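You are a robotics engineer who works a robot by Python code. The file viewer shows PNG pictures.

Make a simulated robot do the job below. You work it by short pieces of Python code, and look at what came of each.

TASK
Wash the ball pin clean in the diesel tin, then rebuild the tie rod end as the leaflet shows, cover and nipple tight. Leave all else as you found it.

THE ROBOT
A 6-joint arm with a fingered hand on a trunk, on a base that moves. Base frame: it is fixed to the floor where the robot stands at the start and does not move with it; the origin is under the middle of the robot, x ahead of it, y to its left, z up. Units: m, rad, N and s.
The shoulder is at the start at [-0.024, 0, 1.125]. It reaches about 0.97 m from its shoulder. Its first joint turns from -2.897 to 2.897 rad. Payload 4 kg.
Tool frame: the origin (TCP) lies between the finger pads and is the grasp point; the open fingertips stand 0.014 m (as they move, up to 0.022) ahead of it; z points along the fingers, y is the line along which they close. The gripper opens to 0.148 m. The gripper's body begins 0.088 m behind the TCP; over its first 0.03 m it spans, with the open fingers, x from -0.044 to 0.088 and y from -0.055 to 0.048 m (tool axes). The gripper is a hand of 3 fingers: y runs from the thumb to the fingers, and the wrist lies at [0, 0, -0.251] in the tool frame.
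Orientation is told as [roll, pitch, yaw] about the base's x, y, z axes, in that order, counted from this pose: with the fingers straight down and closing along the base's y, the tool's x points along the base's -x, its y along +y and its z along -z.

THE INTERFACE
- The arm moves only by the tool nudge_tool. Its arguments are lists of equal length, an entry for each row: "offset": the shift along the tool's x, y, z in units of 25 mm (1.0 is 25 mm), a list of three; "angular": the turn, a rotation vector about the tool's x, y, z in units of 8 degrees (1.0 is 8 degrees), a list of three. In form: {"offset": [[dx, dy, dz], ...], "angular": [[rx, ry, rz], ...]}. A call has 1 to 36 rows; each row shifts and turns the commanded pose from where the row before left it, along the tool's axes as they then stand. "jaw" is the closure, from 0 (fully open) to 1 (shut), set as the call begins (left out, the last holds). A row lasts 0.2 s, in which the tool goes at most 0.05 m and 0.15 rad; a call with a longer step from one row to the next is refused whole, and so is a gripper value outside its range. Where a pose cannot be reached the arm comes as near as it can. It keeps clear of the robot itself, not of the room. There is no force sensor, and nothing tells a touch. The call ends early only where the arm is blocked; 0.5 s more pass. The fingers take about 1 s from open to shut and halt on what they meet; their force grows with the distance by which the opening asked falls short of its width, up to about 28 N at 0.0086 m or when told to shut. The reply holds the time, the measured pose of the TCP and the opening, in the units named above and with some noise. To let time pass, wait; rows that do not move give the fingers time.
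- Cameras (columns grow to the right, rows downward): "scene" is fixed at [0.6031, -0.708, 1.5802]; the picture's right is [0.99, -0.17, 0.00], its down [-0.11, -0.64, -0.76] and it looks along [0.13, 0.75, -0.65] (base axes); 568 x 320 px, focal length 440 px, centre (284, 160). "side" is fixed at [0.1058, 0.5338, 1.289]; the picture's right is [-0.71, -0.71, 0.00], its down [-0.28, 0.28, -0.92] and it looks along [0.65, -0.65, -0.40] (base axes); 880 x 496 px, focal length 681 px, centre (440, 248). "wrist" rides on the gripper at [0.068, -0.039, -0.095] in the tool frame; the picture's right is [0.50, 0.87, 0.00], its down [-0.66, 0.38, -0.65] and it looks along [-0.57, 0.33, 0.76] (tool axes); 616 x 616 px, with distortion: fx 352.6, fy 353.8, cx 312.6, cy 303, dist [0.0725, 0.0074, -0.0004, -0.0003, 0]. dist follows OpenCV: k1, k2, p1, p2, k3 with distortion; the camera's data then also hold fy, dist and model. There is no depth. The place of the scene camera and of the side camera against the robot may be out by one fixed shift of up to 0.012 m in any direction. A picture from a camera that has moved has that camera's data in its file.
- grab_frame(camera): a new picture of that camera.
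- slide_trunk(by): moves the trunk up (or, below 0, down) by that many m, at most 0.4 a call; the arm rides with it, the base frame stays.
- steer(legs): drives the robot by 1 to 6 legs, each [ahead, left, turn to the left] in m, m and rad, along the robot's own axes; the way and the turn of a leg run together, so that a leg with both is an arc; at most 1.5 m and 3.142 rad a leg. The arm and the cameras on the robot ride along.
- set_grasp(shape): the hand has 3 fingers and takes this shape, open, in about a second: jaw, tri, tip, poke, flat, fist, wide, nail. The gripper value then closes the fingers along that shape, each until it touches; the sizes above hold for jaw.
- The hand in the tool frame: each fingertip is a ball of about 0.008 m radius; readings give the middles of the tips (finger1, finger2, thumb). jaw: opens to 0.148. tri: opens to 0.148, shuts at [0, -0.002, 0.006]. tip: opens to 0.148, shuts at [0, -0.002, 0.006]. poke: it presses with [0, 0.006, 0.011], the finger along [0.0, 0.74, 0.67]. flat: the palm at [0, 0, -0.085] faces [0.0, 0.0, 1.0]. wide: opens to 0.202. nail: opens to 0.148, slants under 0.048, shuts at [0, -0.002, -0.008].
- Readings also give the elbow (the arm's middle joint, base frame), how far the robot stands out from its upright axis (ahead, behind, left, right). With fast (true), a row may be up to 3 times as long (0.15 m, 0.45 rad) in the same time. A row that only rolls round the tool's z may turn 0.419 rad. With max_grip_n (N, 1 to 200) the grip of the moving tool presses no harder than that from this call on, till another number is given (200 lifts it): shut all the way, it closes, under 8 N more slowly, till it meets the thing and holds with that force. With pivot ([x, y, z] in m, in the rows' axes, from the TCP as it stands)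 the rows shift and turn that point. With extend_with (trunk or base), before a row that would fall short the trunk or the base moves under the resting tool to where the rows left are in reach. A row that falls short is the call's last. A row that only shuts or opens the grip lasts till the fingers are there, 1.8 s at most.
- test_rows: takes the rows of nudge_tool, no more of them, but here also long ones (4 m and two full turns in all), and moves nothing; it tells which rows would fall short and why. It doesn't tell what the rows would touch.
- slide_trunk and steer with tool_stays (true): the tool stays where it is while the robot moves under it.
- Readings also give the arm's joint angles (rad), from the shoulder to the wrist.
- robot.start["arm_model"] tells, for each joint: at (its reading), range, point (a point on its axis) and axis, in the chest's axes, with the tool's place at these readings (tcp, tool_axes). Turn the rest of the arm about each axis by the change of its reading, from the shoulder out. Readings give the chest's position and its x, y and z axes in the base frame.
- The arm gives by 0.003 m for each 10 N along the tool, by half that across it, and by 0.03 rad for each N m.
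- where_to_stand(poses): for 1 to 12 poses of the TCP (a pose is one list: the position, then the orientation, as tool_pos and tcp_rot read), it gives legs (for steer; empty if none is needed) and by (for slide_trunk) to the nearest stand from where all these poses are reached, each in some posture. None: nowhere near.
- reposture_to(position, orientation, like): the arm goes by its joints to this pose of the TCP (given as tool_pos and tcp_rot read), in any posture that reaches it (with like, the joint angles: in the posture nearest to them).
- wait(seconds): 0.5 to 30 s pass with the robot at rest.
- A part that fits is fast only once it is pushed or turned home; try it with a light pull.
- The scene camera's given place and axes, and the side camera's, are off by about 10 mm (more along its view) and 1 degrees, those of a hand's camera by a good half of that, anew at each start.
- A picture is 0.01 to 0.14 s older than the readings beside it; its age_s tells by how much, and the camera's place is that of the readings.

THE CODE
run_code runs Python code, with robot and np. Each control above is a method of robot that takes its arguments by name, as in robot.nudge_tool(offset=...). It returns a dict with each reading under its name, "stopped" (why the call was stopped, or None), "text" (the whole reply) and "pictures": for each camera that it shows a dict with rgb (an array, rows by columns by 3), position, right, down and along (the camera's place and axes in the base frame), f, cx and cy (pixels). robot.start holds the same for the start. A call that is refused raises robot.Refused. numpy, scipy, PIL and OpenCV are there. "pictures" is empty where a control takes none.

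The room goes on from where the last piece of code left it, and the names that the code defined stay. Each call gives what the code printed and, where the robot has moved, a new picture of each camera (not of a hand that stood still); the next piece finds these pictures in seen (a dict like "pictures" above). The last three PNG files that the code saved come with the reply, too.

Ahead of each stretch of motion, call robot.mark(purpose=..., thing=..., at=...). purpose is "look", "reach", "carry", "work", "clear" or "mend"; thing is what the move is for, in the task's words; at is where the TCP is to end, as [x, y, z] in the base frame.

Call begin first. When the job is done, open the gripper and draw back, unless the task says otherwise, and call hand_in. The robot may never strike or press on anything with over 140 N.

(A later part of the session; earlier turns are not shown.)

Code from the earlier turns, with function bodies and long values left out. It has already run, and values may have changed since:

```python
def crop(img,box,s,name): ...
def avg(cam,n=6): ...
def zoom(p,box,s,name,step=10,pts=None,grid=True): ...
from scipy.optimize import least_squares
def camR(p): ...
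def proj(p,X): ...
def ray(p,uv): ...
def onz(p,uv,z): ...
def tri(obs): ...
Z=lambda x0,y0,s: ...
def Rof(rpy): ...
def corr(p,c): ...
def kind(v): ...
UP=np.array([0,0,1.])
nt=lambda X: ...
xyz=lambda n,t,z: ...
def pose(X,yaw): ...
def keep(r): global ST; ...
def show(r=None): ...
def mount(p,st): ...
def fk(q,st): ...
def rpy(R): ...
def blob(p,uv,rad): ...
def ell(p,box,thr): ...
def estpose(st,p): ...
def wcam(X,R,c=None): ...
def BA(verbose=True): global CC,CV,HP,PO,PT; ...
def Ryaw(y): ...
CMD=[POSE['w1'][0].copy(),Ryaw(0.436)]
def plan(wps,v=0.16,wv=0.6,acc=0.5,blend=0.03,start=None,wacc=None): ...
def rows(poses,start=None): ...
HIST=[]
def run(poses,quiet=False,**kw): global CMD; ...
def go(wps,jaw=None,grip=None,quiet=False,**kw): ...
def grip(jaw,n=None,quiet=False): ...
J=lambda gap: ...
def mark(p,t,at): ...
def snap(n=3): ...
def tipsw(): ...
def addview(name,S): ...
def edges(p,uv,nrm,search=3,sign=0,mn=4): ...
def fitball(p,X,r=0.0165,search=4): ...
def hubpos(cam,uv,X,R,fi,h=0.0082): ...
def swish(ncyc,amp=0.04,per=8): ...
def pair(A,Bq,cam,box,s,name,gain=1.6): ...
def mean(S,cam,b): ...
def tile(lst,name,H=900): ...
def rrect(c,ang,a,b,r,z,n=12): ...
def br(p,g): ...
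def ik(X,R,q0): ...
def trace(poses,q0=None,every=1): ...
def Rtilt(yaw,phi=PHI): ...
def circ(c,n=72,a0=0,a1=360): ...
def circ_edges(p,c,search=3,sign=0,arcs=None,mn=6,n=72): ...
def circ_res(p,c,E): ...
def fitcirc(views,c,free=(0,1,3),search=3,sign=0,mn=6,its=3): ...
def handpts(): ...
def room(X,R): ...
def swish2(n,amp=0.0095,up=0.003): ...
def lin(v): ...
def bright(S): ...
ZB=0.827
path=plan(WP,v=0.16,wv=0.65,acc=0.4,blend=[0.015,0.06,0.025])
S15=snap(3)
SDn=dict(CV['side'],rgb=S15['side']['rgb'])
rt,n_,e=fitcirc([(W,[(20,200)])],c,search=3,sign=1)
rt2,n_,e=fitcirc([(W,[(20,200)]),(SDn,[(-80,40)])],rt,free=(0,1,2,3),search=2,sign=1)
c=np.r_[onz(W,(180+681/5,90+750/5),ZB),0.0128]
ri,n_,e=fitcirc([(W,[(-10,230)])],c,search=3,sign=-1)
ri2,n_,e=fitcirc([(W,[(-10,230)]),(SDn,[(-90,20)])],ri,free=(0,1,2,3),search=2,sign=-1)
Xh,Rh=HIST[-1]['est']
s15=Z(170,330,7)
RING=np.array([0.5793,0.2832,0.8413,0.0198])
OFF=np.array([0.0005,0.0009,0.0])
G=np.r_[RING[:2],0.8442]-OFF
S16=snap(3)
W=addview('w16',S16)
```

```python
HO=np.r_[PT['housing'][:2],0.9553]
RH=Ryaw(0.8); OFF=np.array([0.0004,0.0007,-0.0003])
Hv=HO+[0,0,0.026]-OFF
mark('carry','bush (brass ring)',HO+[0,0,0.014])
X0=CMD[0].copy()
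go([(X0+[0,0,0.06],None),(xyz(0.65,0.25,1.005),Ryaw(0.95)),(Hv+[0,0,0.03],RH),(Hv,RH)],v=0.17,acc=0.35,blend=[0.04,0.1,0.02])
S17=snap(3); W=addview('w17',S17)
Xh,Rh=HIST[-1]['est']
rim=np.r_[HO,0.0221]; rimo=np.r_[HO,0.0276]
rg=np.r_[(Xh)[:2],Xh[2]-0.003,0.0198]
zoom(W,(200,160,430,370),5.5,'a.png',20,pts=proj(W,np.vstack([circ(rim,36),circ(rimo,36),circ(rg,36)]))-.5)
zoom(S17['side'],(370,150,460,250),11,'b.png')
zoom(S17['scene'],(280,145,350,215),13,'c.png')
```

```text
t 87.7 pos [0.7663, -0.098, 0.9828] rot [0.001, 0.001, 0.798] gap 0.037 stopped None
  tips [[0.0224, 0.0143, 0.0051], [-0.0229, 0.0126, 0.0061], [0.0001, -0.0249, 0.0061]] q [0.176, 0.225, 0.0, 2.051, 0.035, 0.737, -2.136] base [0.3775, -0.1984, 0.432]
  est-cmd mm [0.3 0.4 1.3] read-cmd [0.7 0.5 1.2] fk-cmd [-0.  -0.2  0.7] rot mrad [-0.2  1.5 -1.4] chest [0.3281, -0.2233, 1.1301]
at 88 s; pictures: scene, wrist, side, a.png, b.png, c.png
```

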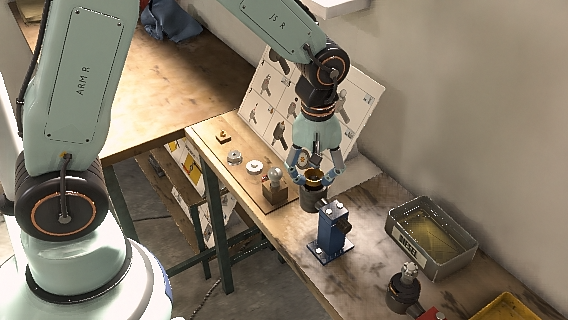

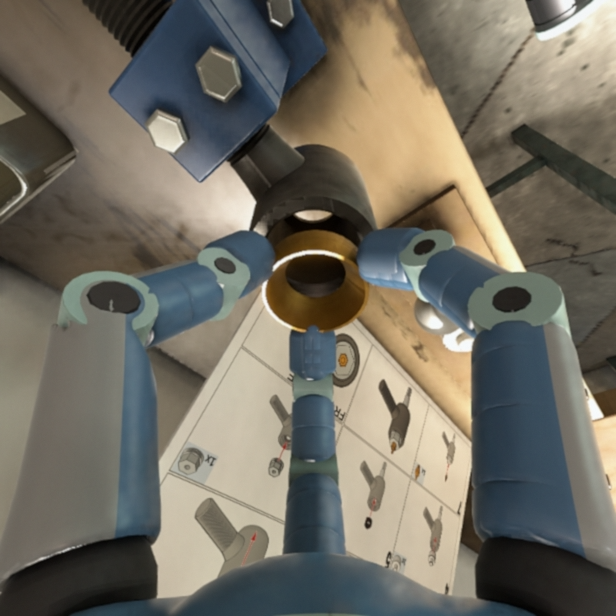

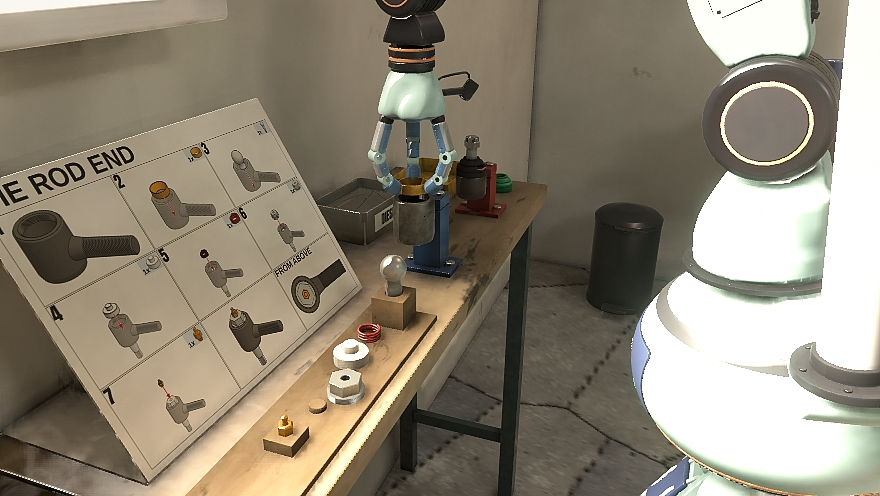

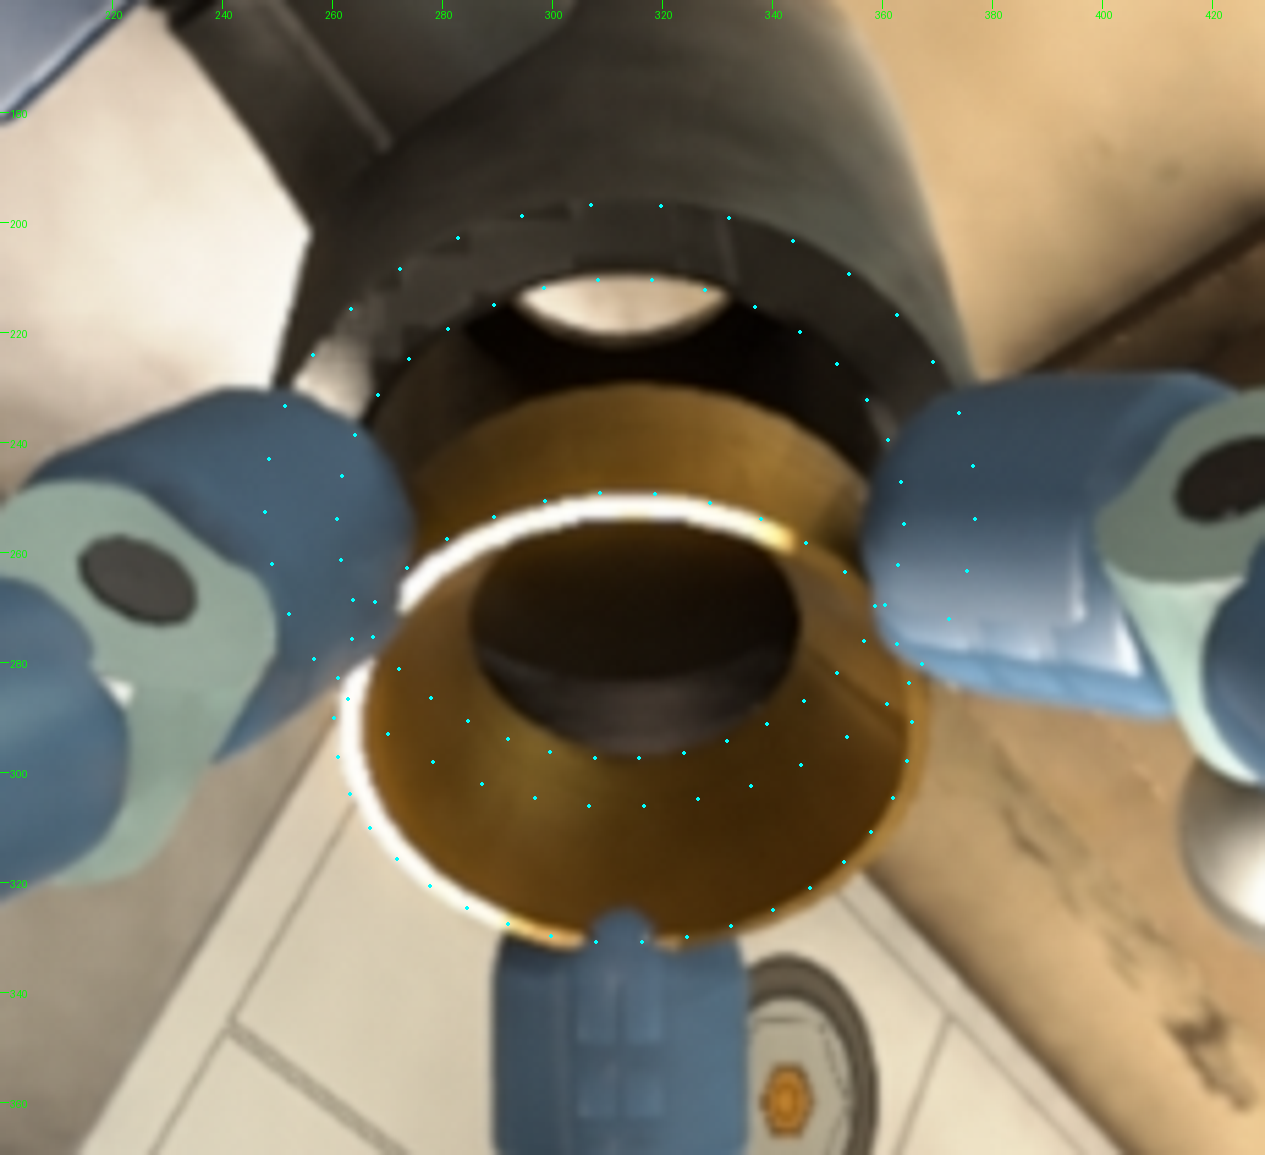

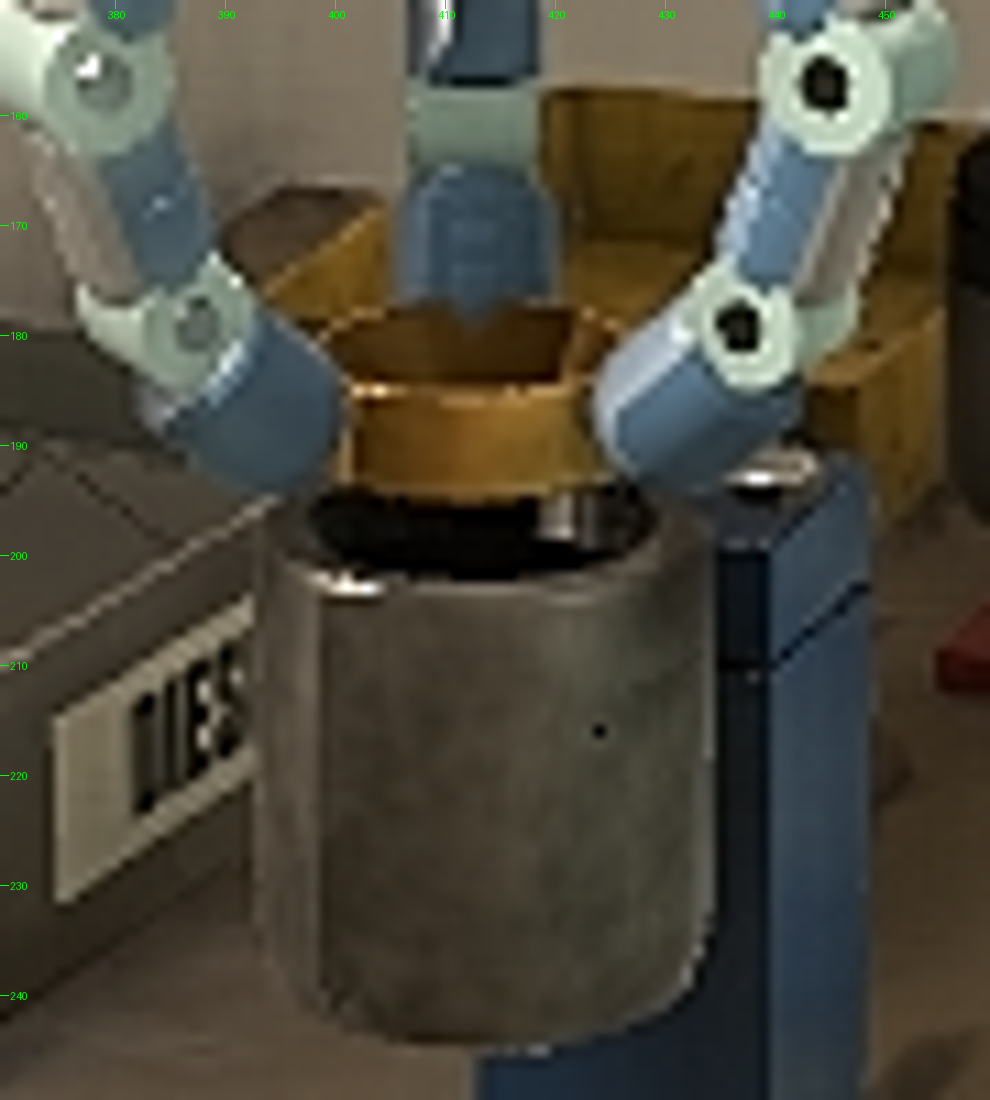

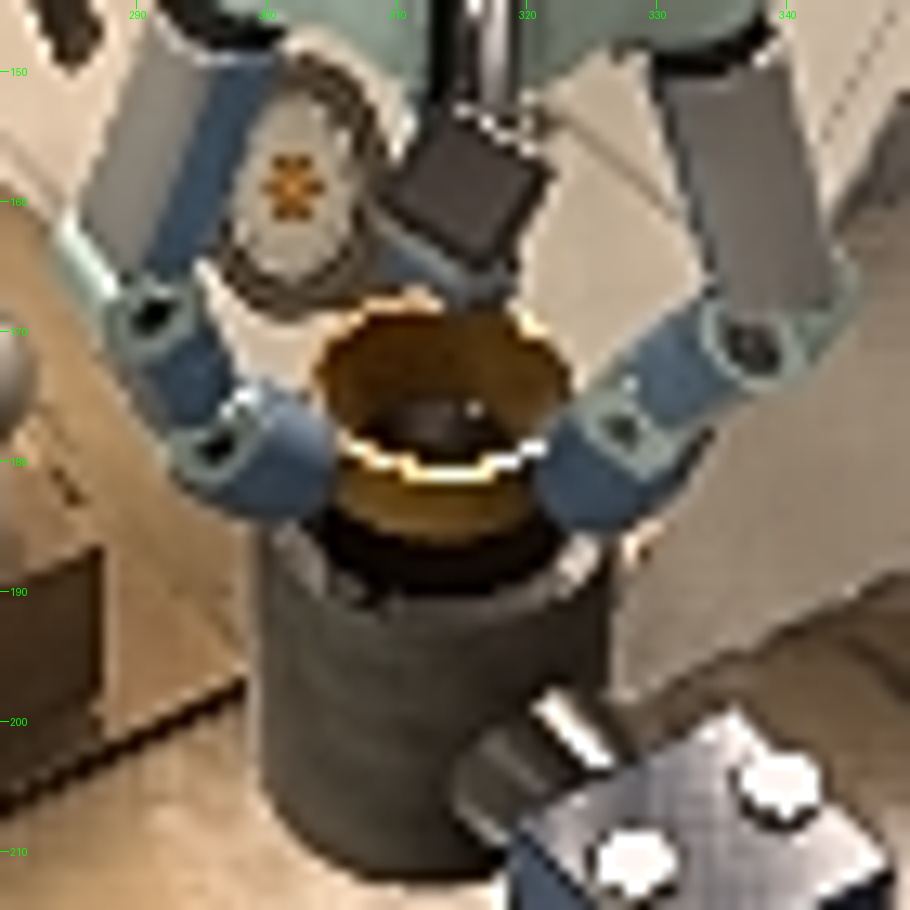

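```python
caz=np.degrees(0.8)+210
near=[(caz-42,caz+42)]
print('rim in',fitcirc([(W,near)],rim,free=(0,1),search=3,mn=3))
print('rim out',fitcirc([(W,[(caz-10,caz+50)])],rimo,free=(0,1),search=3,mn=3))
print('ring top',fitcirc([(W,[(caz+85,caz+160),(caz+200,caz+275)])],np.r_[rg[:3],0.0199],free=(0,1,2),search=4,sign=1),rg)
print('ring hole',fitcirc([(W,[(caz+70,caz+290)])],np.r_[rg[:2],rg[2]-0.0137,0.0124],free=(0,1,2),search=4,sign=1))
print('ring bottom',fitcirc([(W,[(caz-40,caz+40)])],np.r_[rg[:2],rg[2]-0.0137,0.0199],free=(0,1),search=4,sign=-1))
# silhouette of the housing's sides and the bolts
zoom(W,(100,0,400,240),4.4,'a.png',20,pts=proj(W,np.vstack([PT['bolt1'],PT['bolt2'],PT['bolt3'],PT['plate_nl'],circ(np.r_[HO[:2],0.895,0.028],36)]))-.5)
```

```text
rim in (array([ 0.7658, -0.0979,  0.9553,  0.0221]), 11, np.float64(0.16))
rim out (array([ 0.7659, -0.0981,  0.9553,  0.0276]), 8, np.float64(0.33))
ring top (array([ 0.7662, -0.0926,  0.974 ,  0.0199]), 24, np.float64(0.13)) [ 0.7659 -0.0981  0.9799  0.0198]
ring hole (array([ 0.7653, -0.0964,  0.9648,  0.0124]), 30, np.float64(0.17))
ring bottom (array([ 0.765 , -0.0976,  0.9662,  0.0199]), 14, np.float64(0.09))
at 88 s; pictures: a.png
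```

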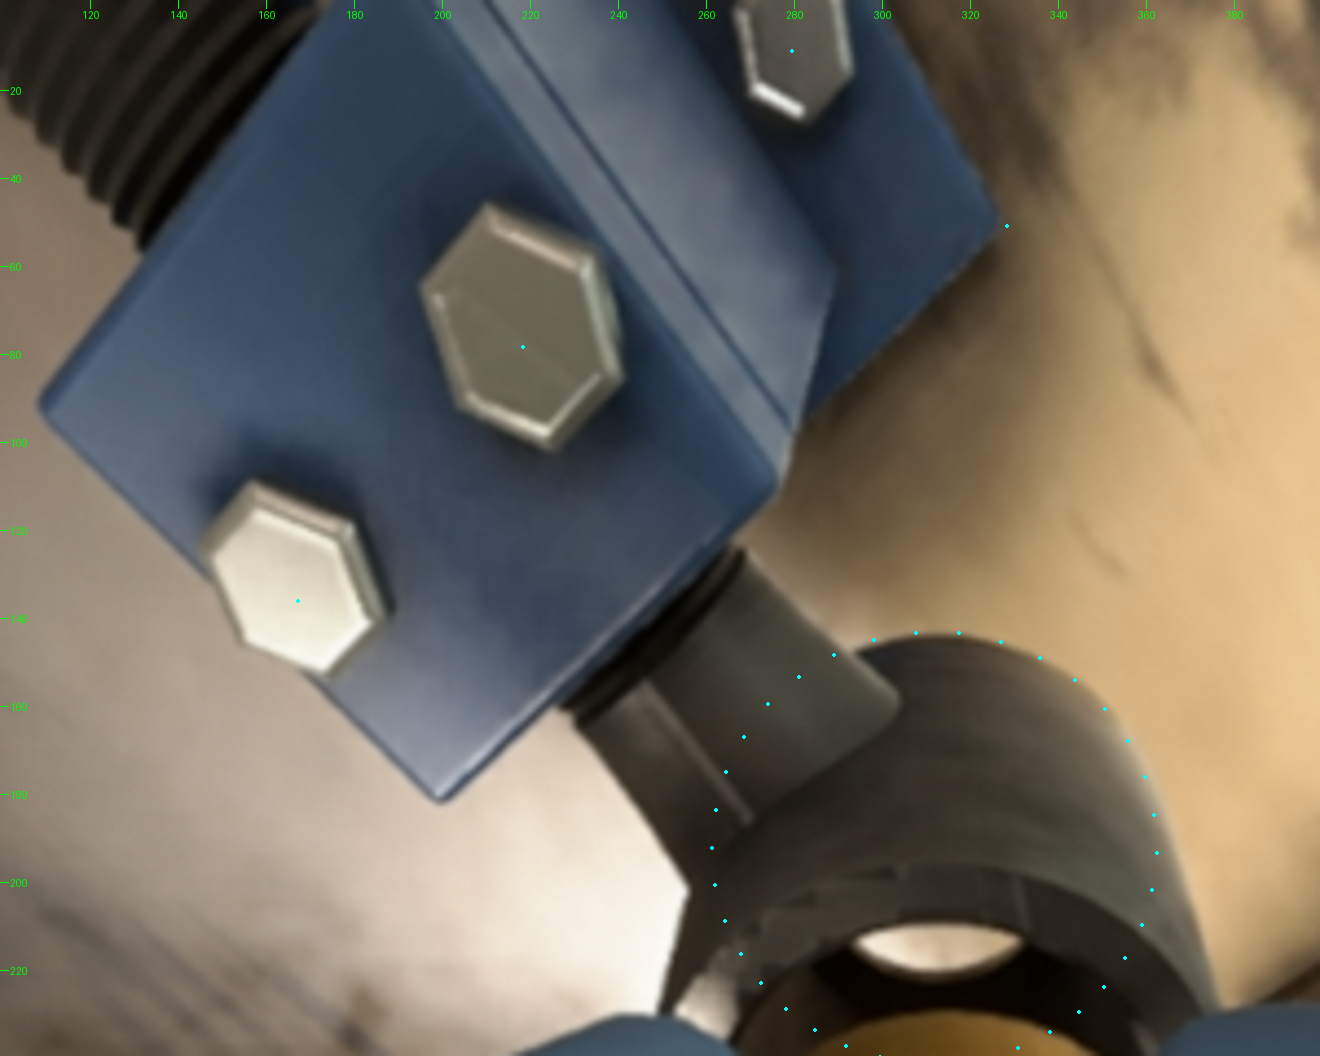

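```python
G=CMD[0]+[0.0006,-0.0010,-0.0124]
mark('carry','bush (brass ring)',G)
go([(G+[0,0,0.005],None),(G,None)],v=0.02,acc=0.1,blend=0.002)
S18=snap(3); W=addview('w18',S18)
Xh,Rh=HIST[-1]['est']
print('rim in',fitcirc([(W,near)],rim,free=(0,1),search=3,mn=3))
print('rim out',fitcirc([(W,[(caz-10,caz+50)])],rimo,free=(0,1),search=3,mn=3))
print('ring bottom',fitcirc([(W,[(caz-40,caz+40)])],np.r_[Xh[:2],Xh[2]-0.0167,0.0199],free=(0,1),search=4,sign=-1))
zoom(br(W,1.5),(200,170,430,370),5.5,'a.png',20)
zoom(S18['side'],(370,160,460,250),11,'b.png')
```

```text
t 89.0 pos [0.7669, -0.0988, 0.9715] rot [-0.001, 0.001, 0.798] gap 0.0369 stopped None
  tips [[0.0235, 0.0127, 0.0056], [-0.0215, 0.0129, 0.0042], [0.0001, -0.0249, 0.0061]] q [0.178, 0.246, 0.0, 2.059, 0.037, 0.705, -2.14] base [0.3775, -0.1984, 0.432]
  est-cmd mm [0.3 0.7 2. ] read-cmd [0.7 0.7 2.3] fk-cmd [0.4 0.1 2.2] rot mrad [-1.  -1.1 -0.2] chest [0.3279, -0.2233, 1.1302]
rim in (array([ 0.765 , -0.0981,  0.9553,  0.0221]), 11, np.float64(0.15))
rim out (array([ 0.7658, -0.0983,  0.9553,  0.0276]), 9, np.float64(0.21))
ring bottom (array([ 0.7655, -0.0987,  0.9545,  0.0199]), 7, np.float64(0.06))
at 89 s; pictures: scene, wrist, side, a.png, b.png
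```

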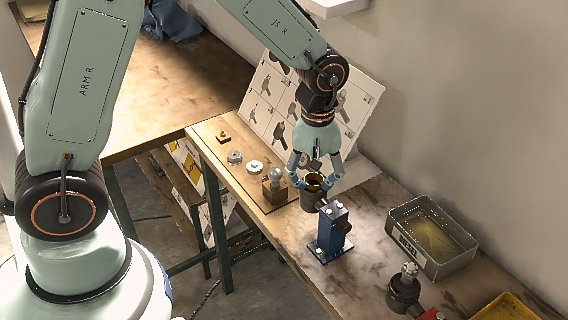

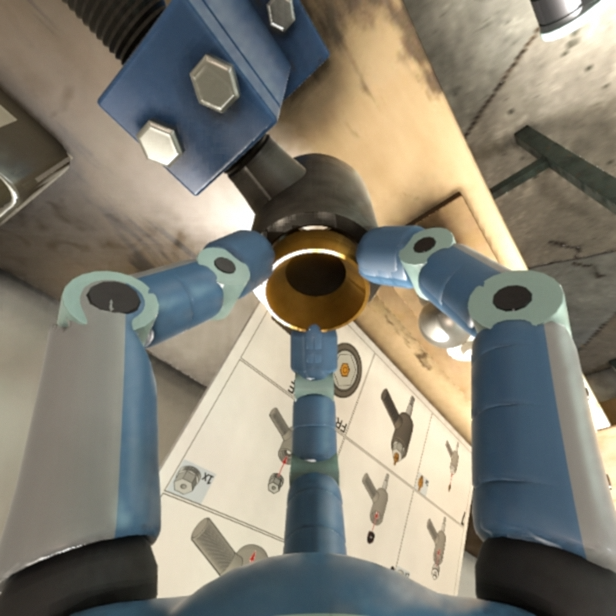

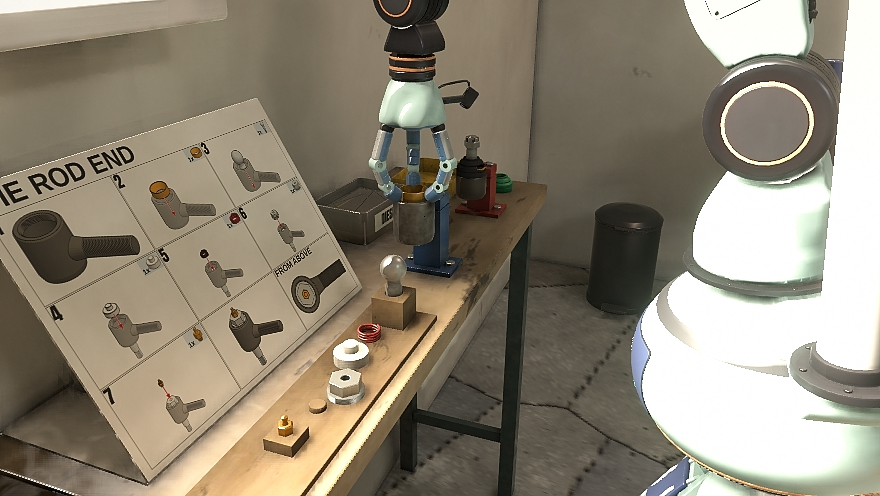

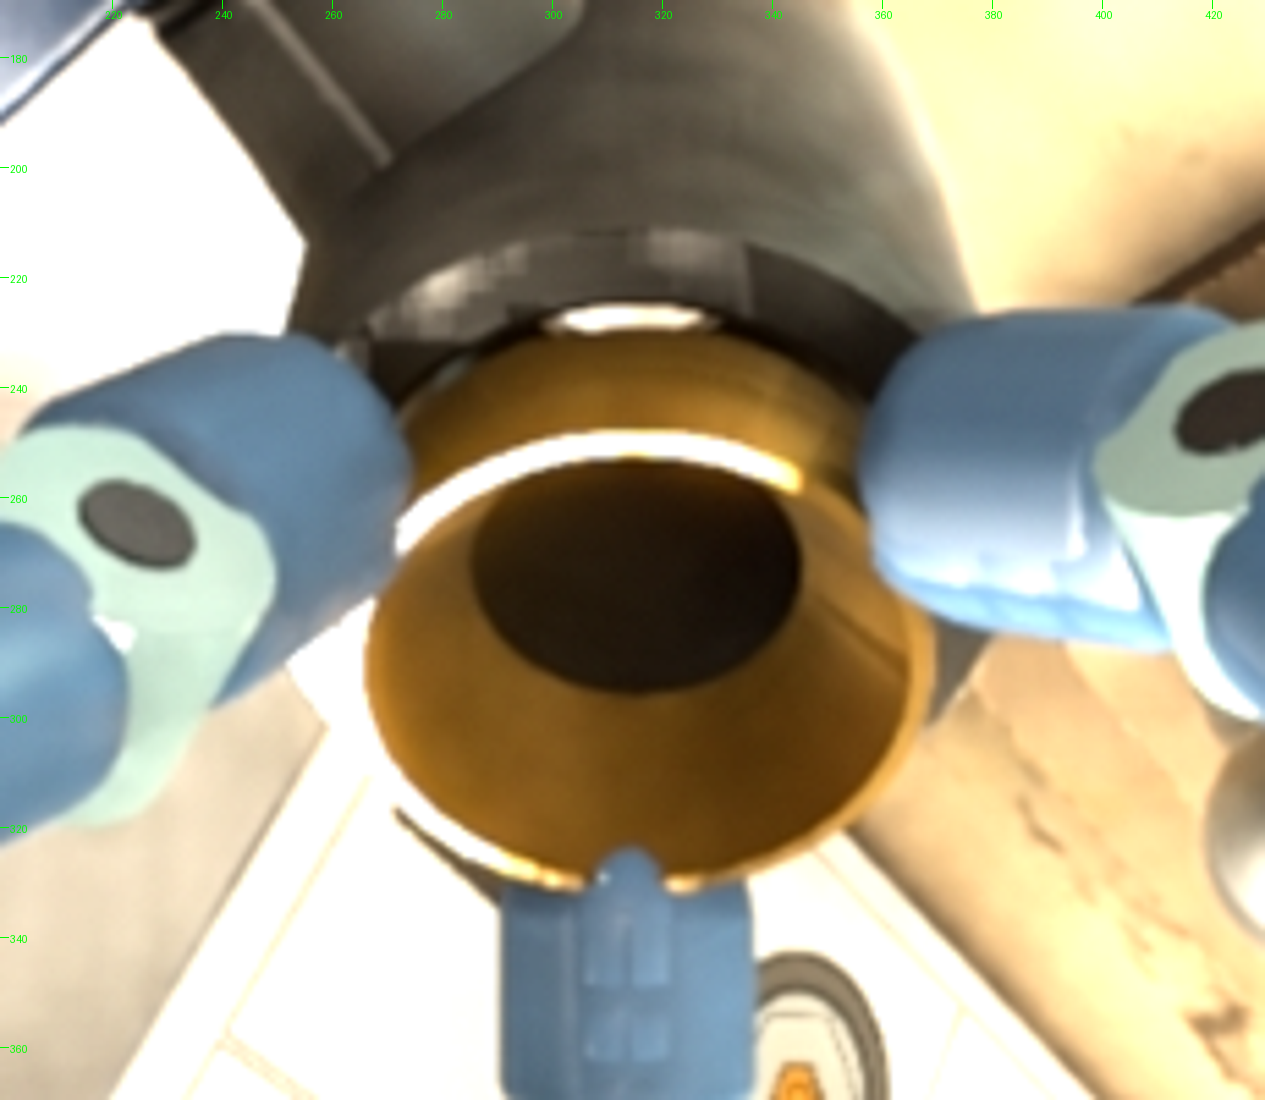

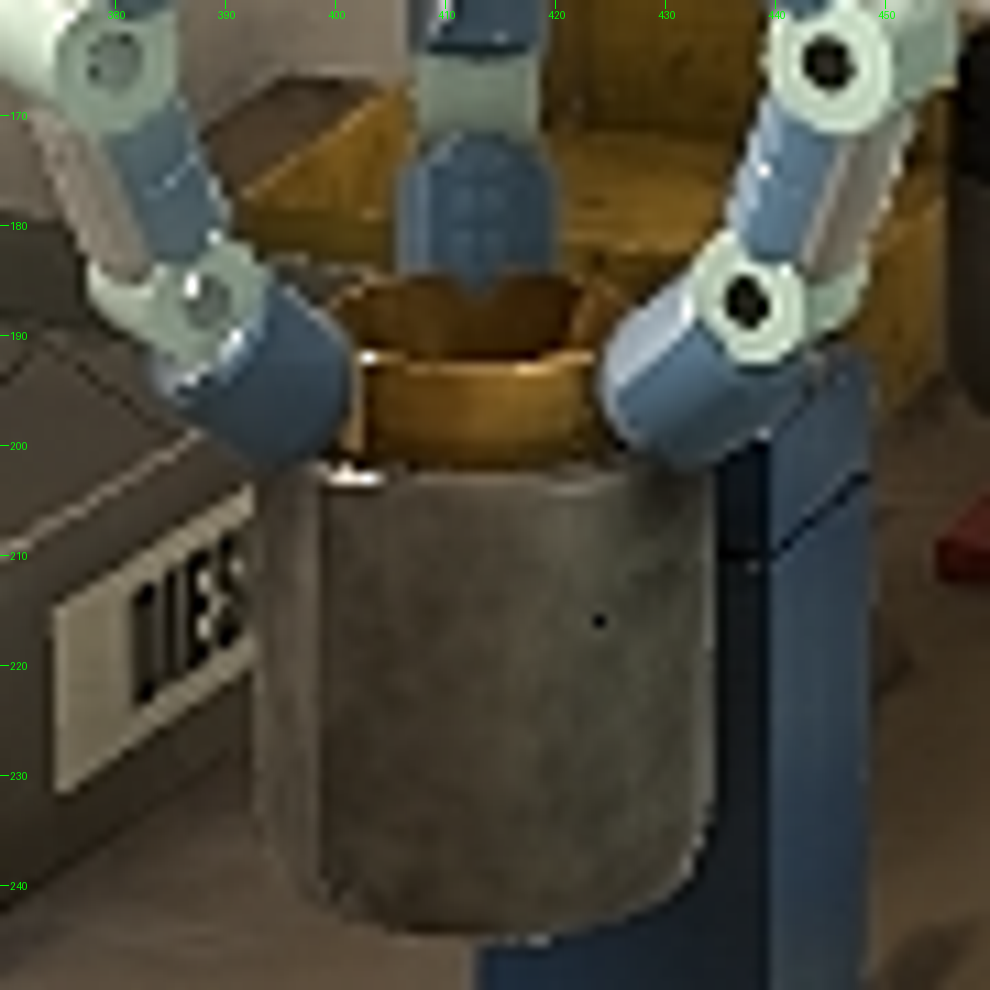

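```python
G=CMD[0]+[0,0.0002,-0.0015]
run([(G,CMD[1])])
mark('clear','bush (brass ring)',G)
grip(J(0.052),200)
S19=snap(3); W=addview('w19',S19)
zoom(br(W,1.8),(200,170,430,370),5.5,'a.png',20)
zoom(br(S19['scene'],1.5),(280,145,350,215),13,'c.png')
```

```text
t 89.6 pos [0.7669, -0.0988, 0.9713] rot [-0.001, 0.0, 0.798] gap 0.0375 stopped None
  tips [[0.0235, 0.0127, 0.0056], [-0.0215, 0.0129, 0.0042], [0.0001, -0.0249, 0.0061]] q [0.178, 0.248, 0.0, 2.059, 0.038, 0.703, -2.142] base [0.3774, -0.1984, 0.432]
  est-cmd mm [0.3 0.5 3.3] read-cmd [0.7 0.5 3.6] fk-cmd [ 0.3 -0.   3. ] rot mrad [-0.3 -2.  -0.2] chest [0.3276, -0.2234, 1.1302]
t 90.9 pos [0.7669, -0.0991, 0.9668] rot [-0.001, 0.001, 0.798] gap 0.0539 stopped None
  tips [[0.0302, 0.0185, 0.0057], [-0.0305, 0.0173, 0.0062], [0.0002, -0.034, 0.0059]] q [0.176, 0.253, 0.0, 2.061, 0.037, 0.698, -2.14] base [0.3774, -0.1984, 0.432]
  est-cmd mm [ 0.6  0.5 -0.2] read-cmd [ 0.7  0.2 -0.9] fk-cmd [0.  0.5 0.1] rot mrad [-1.1 -0.1 -0.7] chest [0.328, -0.2233, 1.1301]
at 91 s; pictures: scene, wrist, side, a.png, c.png
```

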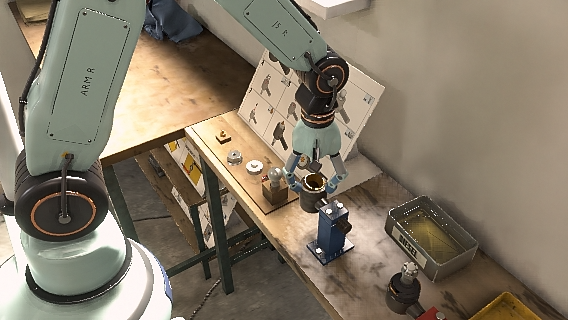

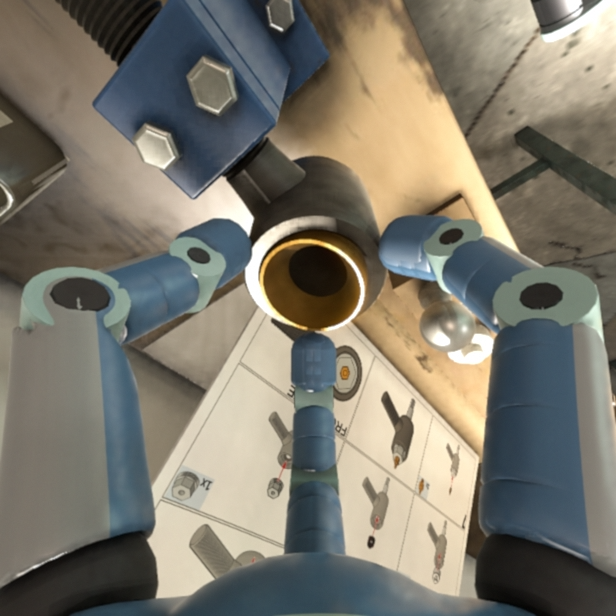

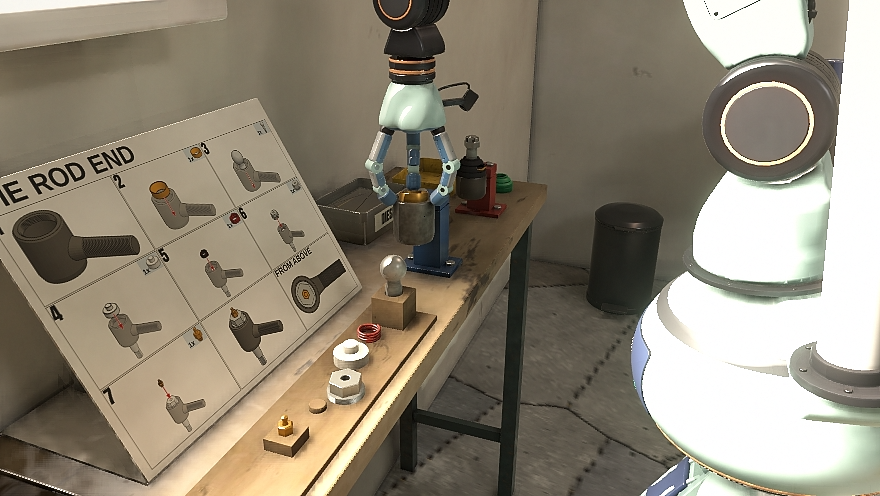

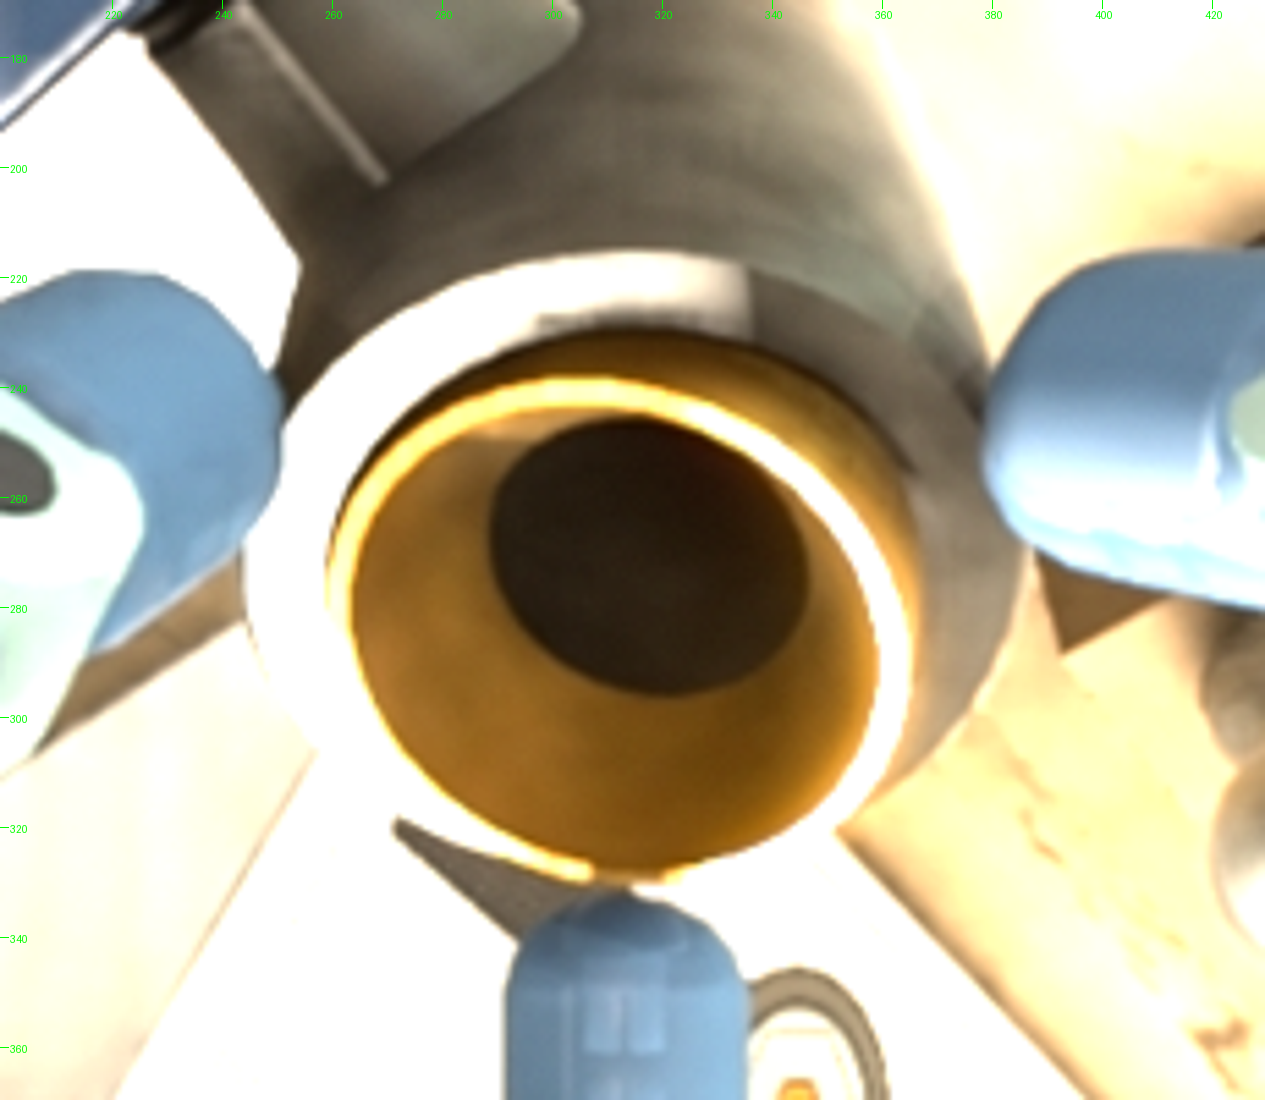

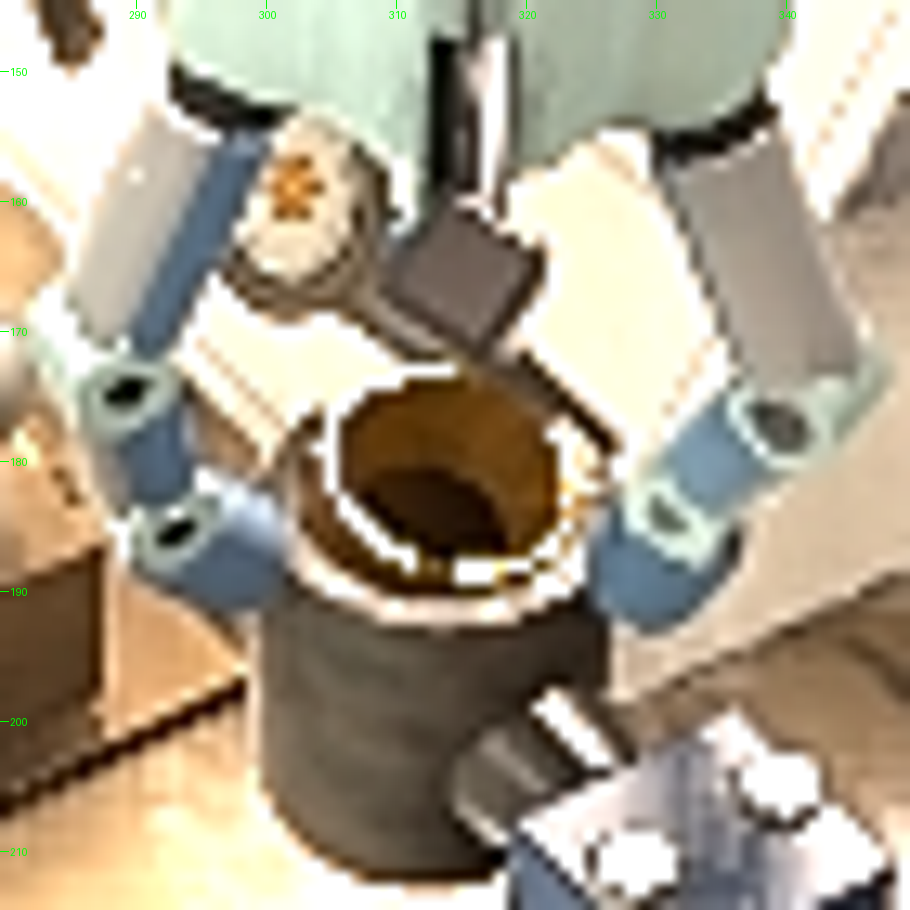

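```python
def circ3(c,nrm,r,n=72,a0=0,a1=360):
    e1=np.array([1.,0,0])-nrm*nrm[0]; e1/=np.linalg.norm(e1); e2=np.cross(nrm,e1); a=np.radians(np.linspace(a0,a1,n,endpoint=(a1-a0<360)))
    return c+r*(np.cos(a)[:,None]*e1+np.sin(a)[:,None]*e2)
def dist2curve(p,C3,E):
    C=proj(p,C3); m=len(C); d=np.linalg.norm(E[:,None]-C[None],axis=2); i=d.argmin(1)
    t=C[(i+1)%m]-C[i-1]; t/=np.linalg.norm(t,axis=1)[:,None]; r=E-C[i]; return r[:,0]*t[:,1]-r[:,1]*t[:,0]
q_=Z(200,170,5.5)
inner=np.array([q_(*u) for u in [(352,610),(365,535),(420,458),(500,418),(590,408),(690,428),(780,478),(845,555),(878,660),(860,750),(800,820),(720,862),(630,874),(540,850),(450,790),(380,700)]])
hole=np.array([q_(*u) for u in [(489,540),(505,478),(560,432),(808,580),(790,640),(735,685),(665,697),(590,678),(525,630)]])
def nv(x): v=np.array([x[3],x[4],1.]); return v/np.linalg.norm(v)
def rres(x): return np.r_[dist2curve(W,circ3(x[:3],nv(x),x[5],360),inner),dist2curve(W,circ3(x[:3]-0.0137*nv(x),nv(x),0.0124,360),hole),(x[5]-0.0186)/0.0002]
s=least_squares(rres,[HO[0],HO[1],0.962,0.1,-0.1,0.0186],x_scale=[.001]*3+[.03]*2+[.001]); x=s.x
print(x,np.abs(s.fun).mean(),'tilt',np.degrees(np.arccos(nv(x)[2])),'high side az',np.degrees(np.arctan2(-x[4],-x[3])))
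print('rim',fitcirc([(W,[(caz-70,caz-5),(caz+10,caz+50)])],rim,free=(0,1),search=3,mn=3),fitcirc([(W,[(caz-40,caz+40),(caz+80,caz+110),(caz-110,caz-80)])],rimo,free=(0,1,3),search=3,mn=3))
top=circ3(x[:3],nv(x),0.0199,36); bot=circ3(x[:3]-0.0137*nv(x),nv(x),0.0199,36)
for P_ in(top,bot): i=P_[:,2].argmax(); j=P_[:,2].argmin(); print('hi',P_[i]-HO,np.linalg.norm((P_[i]-HO)[:2]),'lo',P_[j]-HO,np.linalg.norm((P_[j]-HO)[:2]))
zoom(W,(230,190,400,350),7.5,'a.png',20,pts=proj(W,np.vstack([top,bot]))-.5)
zoom(S19['side'],(380,170,450,220),16,'b.png',pts=proj(CV['side'],np.vstack([top]))-.5)
```

```text
[ 0.7677 -0.0991  0.9613  0.192  -0.1653  0.0187] 0.3675289314593383 tilt 14.215208189076149 high side az 139.26758308313916
rim (array([ 0.7651, -0.0971,  0.9553,  0.0221]), 10, np.float64(0.45)) (array([ 0.7662, -0.0986,  0.9553,  0.0275]), 25, np.float64(0.15))
hi [-0.0132  0.0108  0.0109] 0.017089715319274345 lo [ 0.0167 -0.0135  0.0011] 0.021492816279086474
hi [-0.0158  0.013  -0.0024] 0.020453049836113183 lo [ 0.0142 -0.0113 -0.0121] 0.018130630146512387
at 91 s; pictures: a.png, b.png
```

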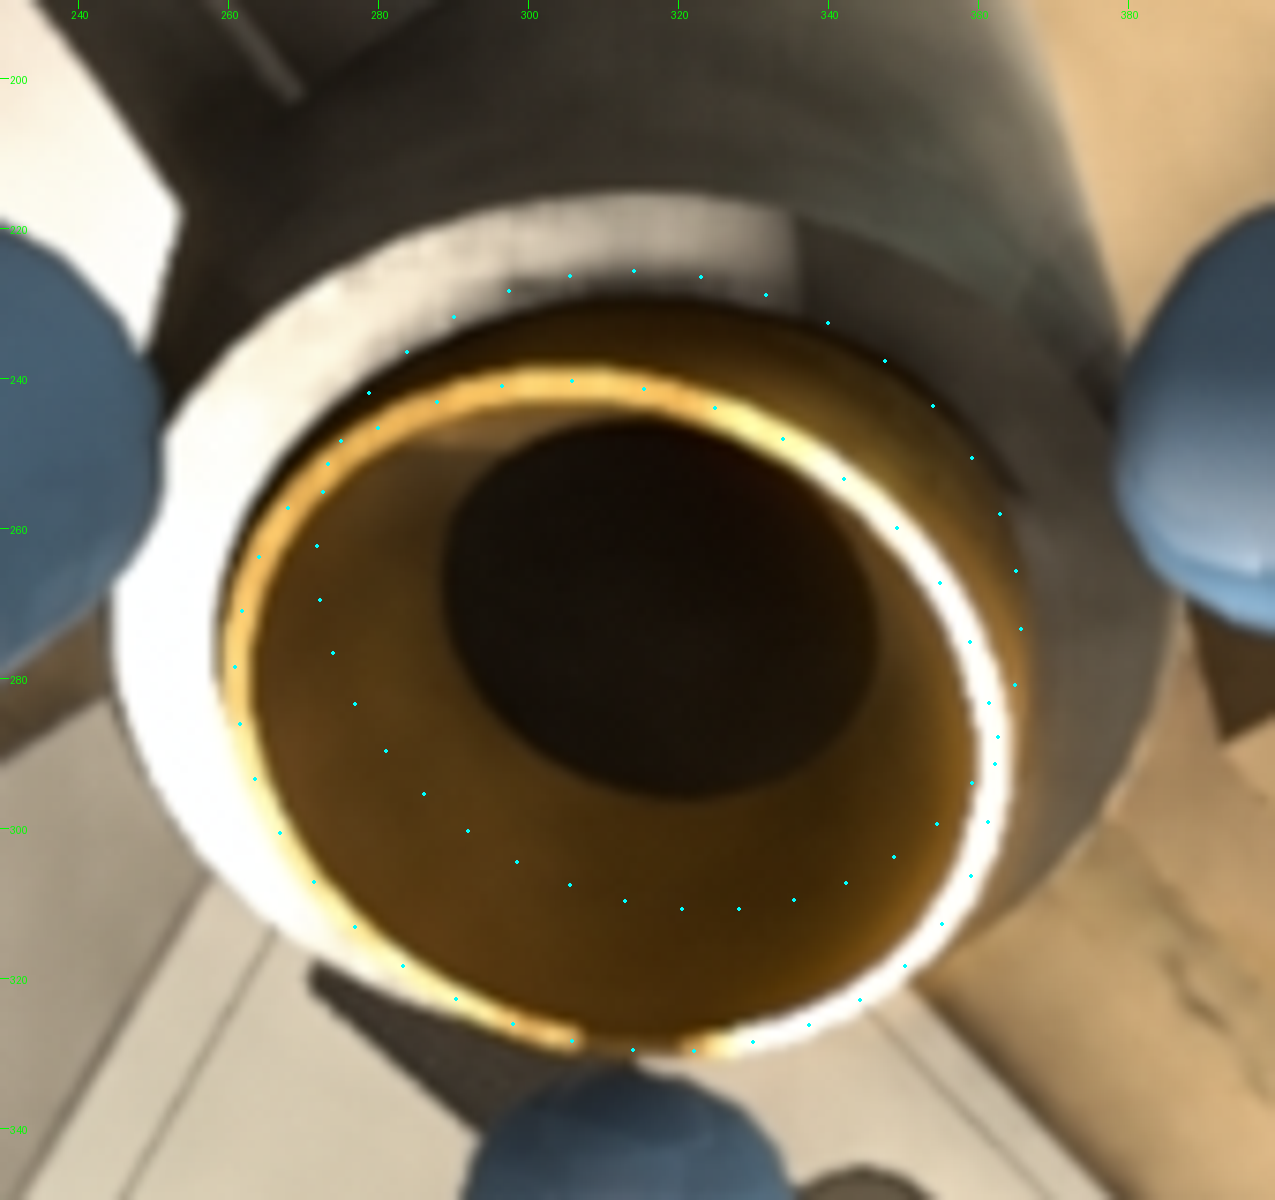

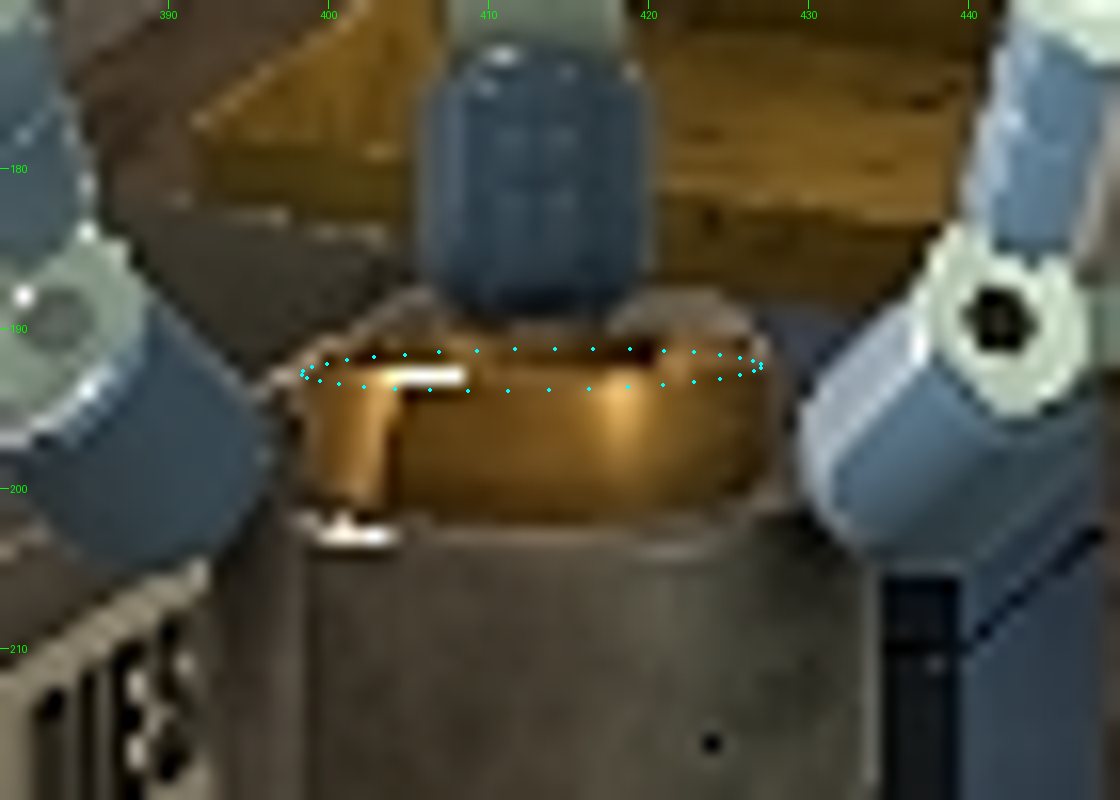

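```python
sh=np.array([np.cos(np.radians(319)),np.sin(np.radians(319)),0])
tho=CMD[1]@np.array([0,-0.034,0.006]); OFF=np.array([0.0004,0.0005,0])
def thumb_at(s,z): return HO+sh*s+UP*z-tho-OFF
mark('mend','bush (brass ring)',thumb_at(-0.0165,0.0155))
go([(CMD[0]+[0,0,0.022],None),(thumb_at(-0.015,0.028),None),(thumb_at(-0.015,0.022),None)],v=0.07,blend=0.008)
S20=snap(2)
go([(thumb_at(-0.0162,0.0155),None)],v=0.015,acc=0.1)
S21=snap(2); W=addview('w21',S21)
pair(S20,S21,'wrist',(100,130,330,360),3,'a.png',1.3)
pair(S20,S21,'side',(375,160,450,225),9,'b.png',1.2)
pair(S20,S21,'scene',(285,155,340,205),12,'c.png',1.3)
```

```text
t 92.5 pos [0.7308, -0.0645, 0.9829] rot [-0.001, 0.0, 0.8] gap 0.0531 stopped None
  tips [[0.0302, 0.0162, 0.0057], [-0.0305, 0.0173, 0.0062], [0.0002, -0.034, 0.0059]] q [0.066, 0.171, 0.0, 2.128, 0.01, 0.712, -2.009] base [0.3775, -0.1984, 0.432]
  est-cmd mm [0.4 0.9 0.3] read-cmd [ 0.9  0.3 -0.4] fk-cmd [-0.2 -0.4  0.7] rot mrad [-1.8 -1.  -0.8] chest [0.3282, -0.2232, 1.1301]
t 93.4 pos [0.7292, -0.0626, 0.9757] rot [0.0, 0.0, 0.8] gap 0.0532 stopped None
  tips [[0.0302, 0.0162, 0.0057], [-0.0305, 0.0173, 0.0062], [0.0002, -0.034, 0.0059]] q [0.063, 0.185, 0.0, 2.133, 0.012, 0.691, -2.007] base [0.3774, -0.1984, 0.432]
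  est-cmd mm [ 0.2  1.8 -0.8] read-cmd [ 0.2  1.4 -1.1] fk-cmd [0.8 0.4 0.4] rot mrad [-0.3 -0.3 -0.6] chest [0.3281, -0.2232, 1.1301]
at 94 s; pictures: scene, wrist, side, a.png, b.png, c.png
```

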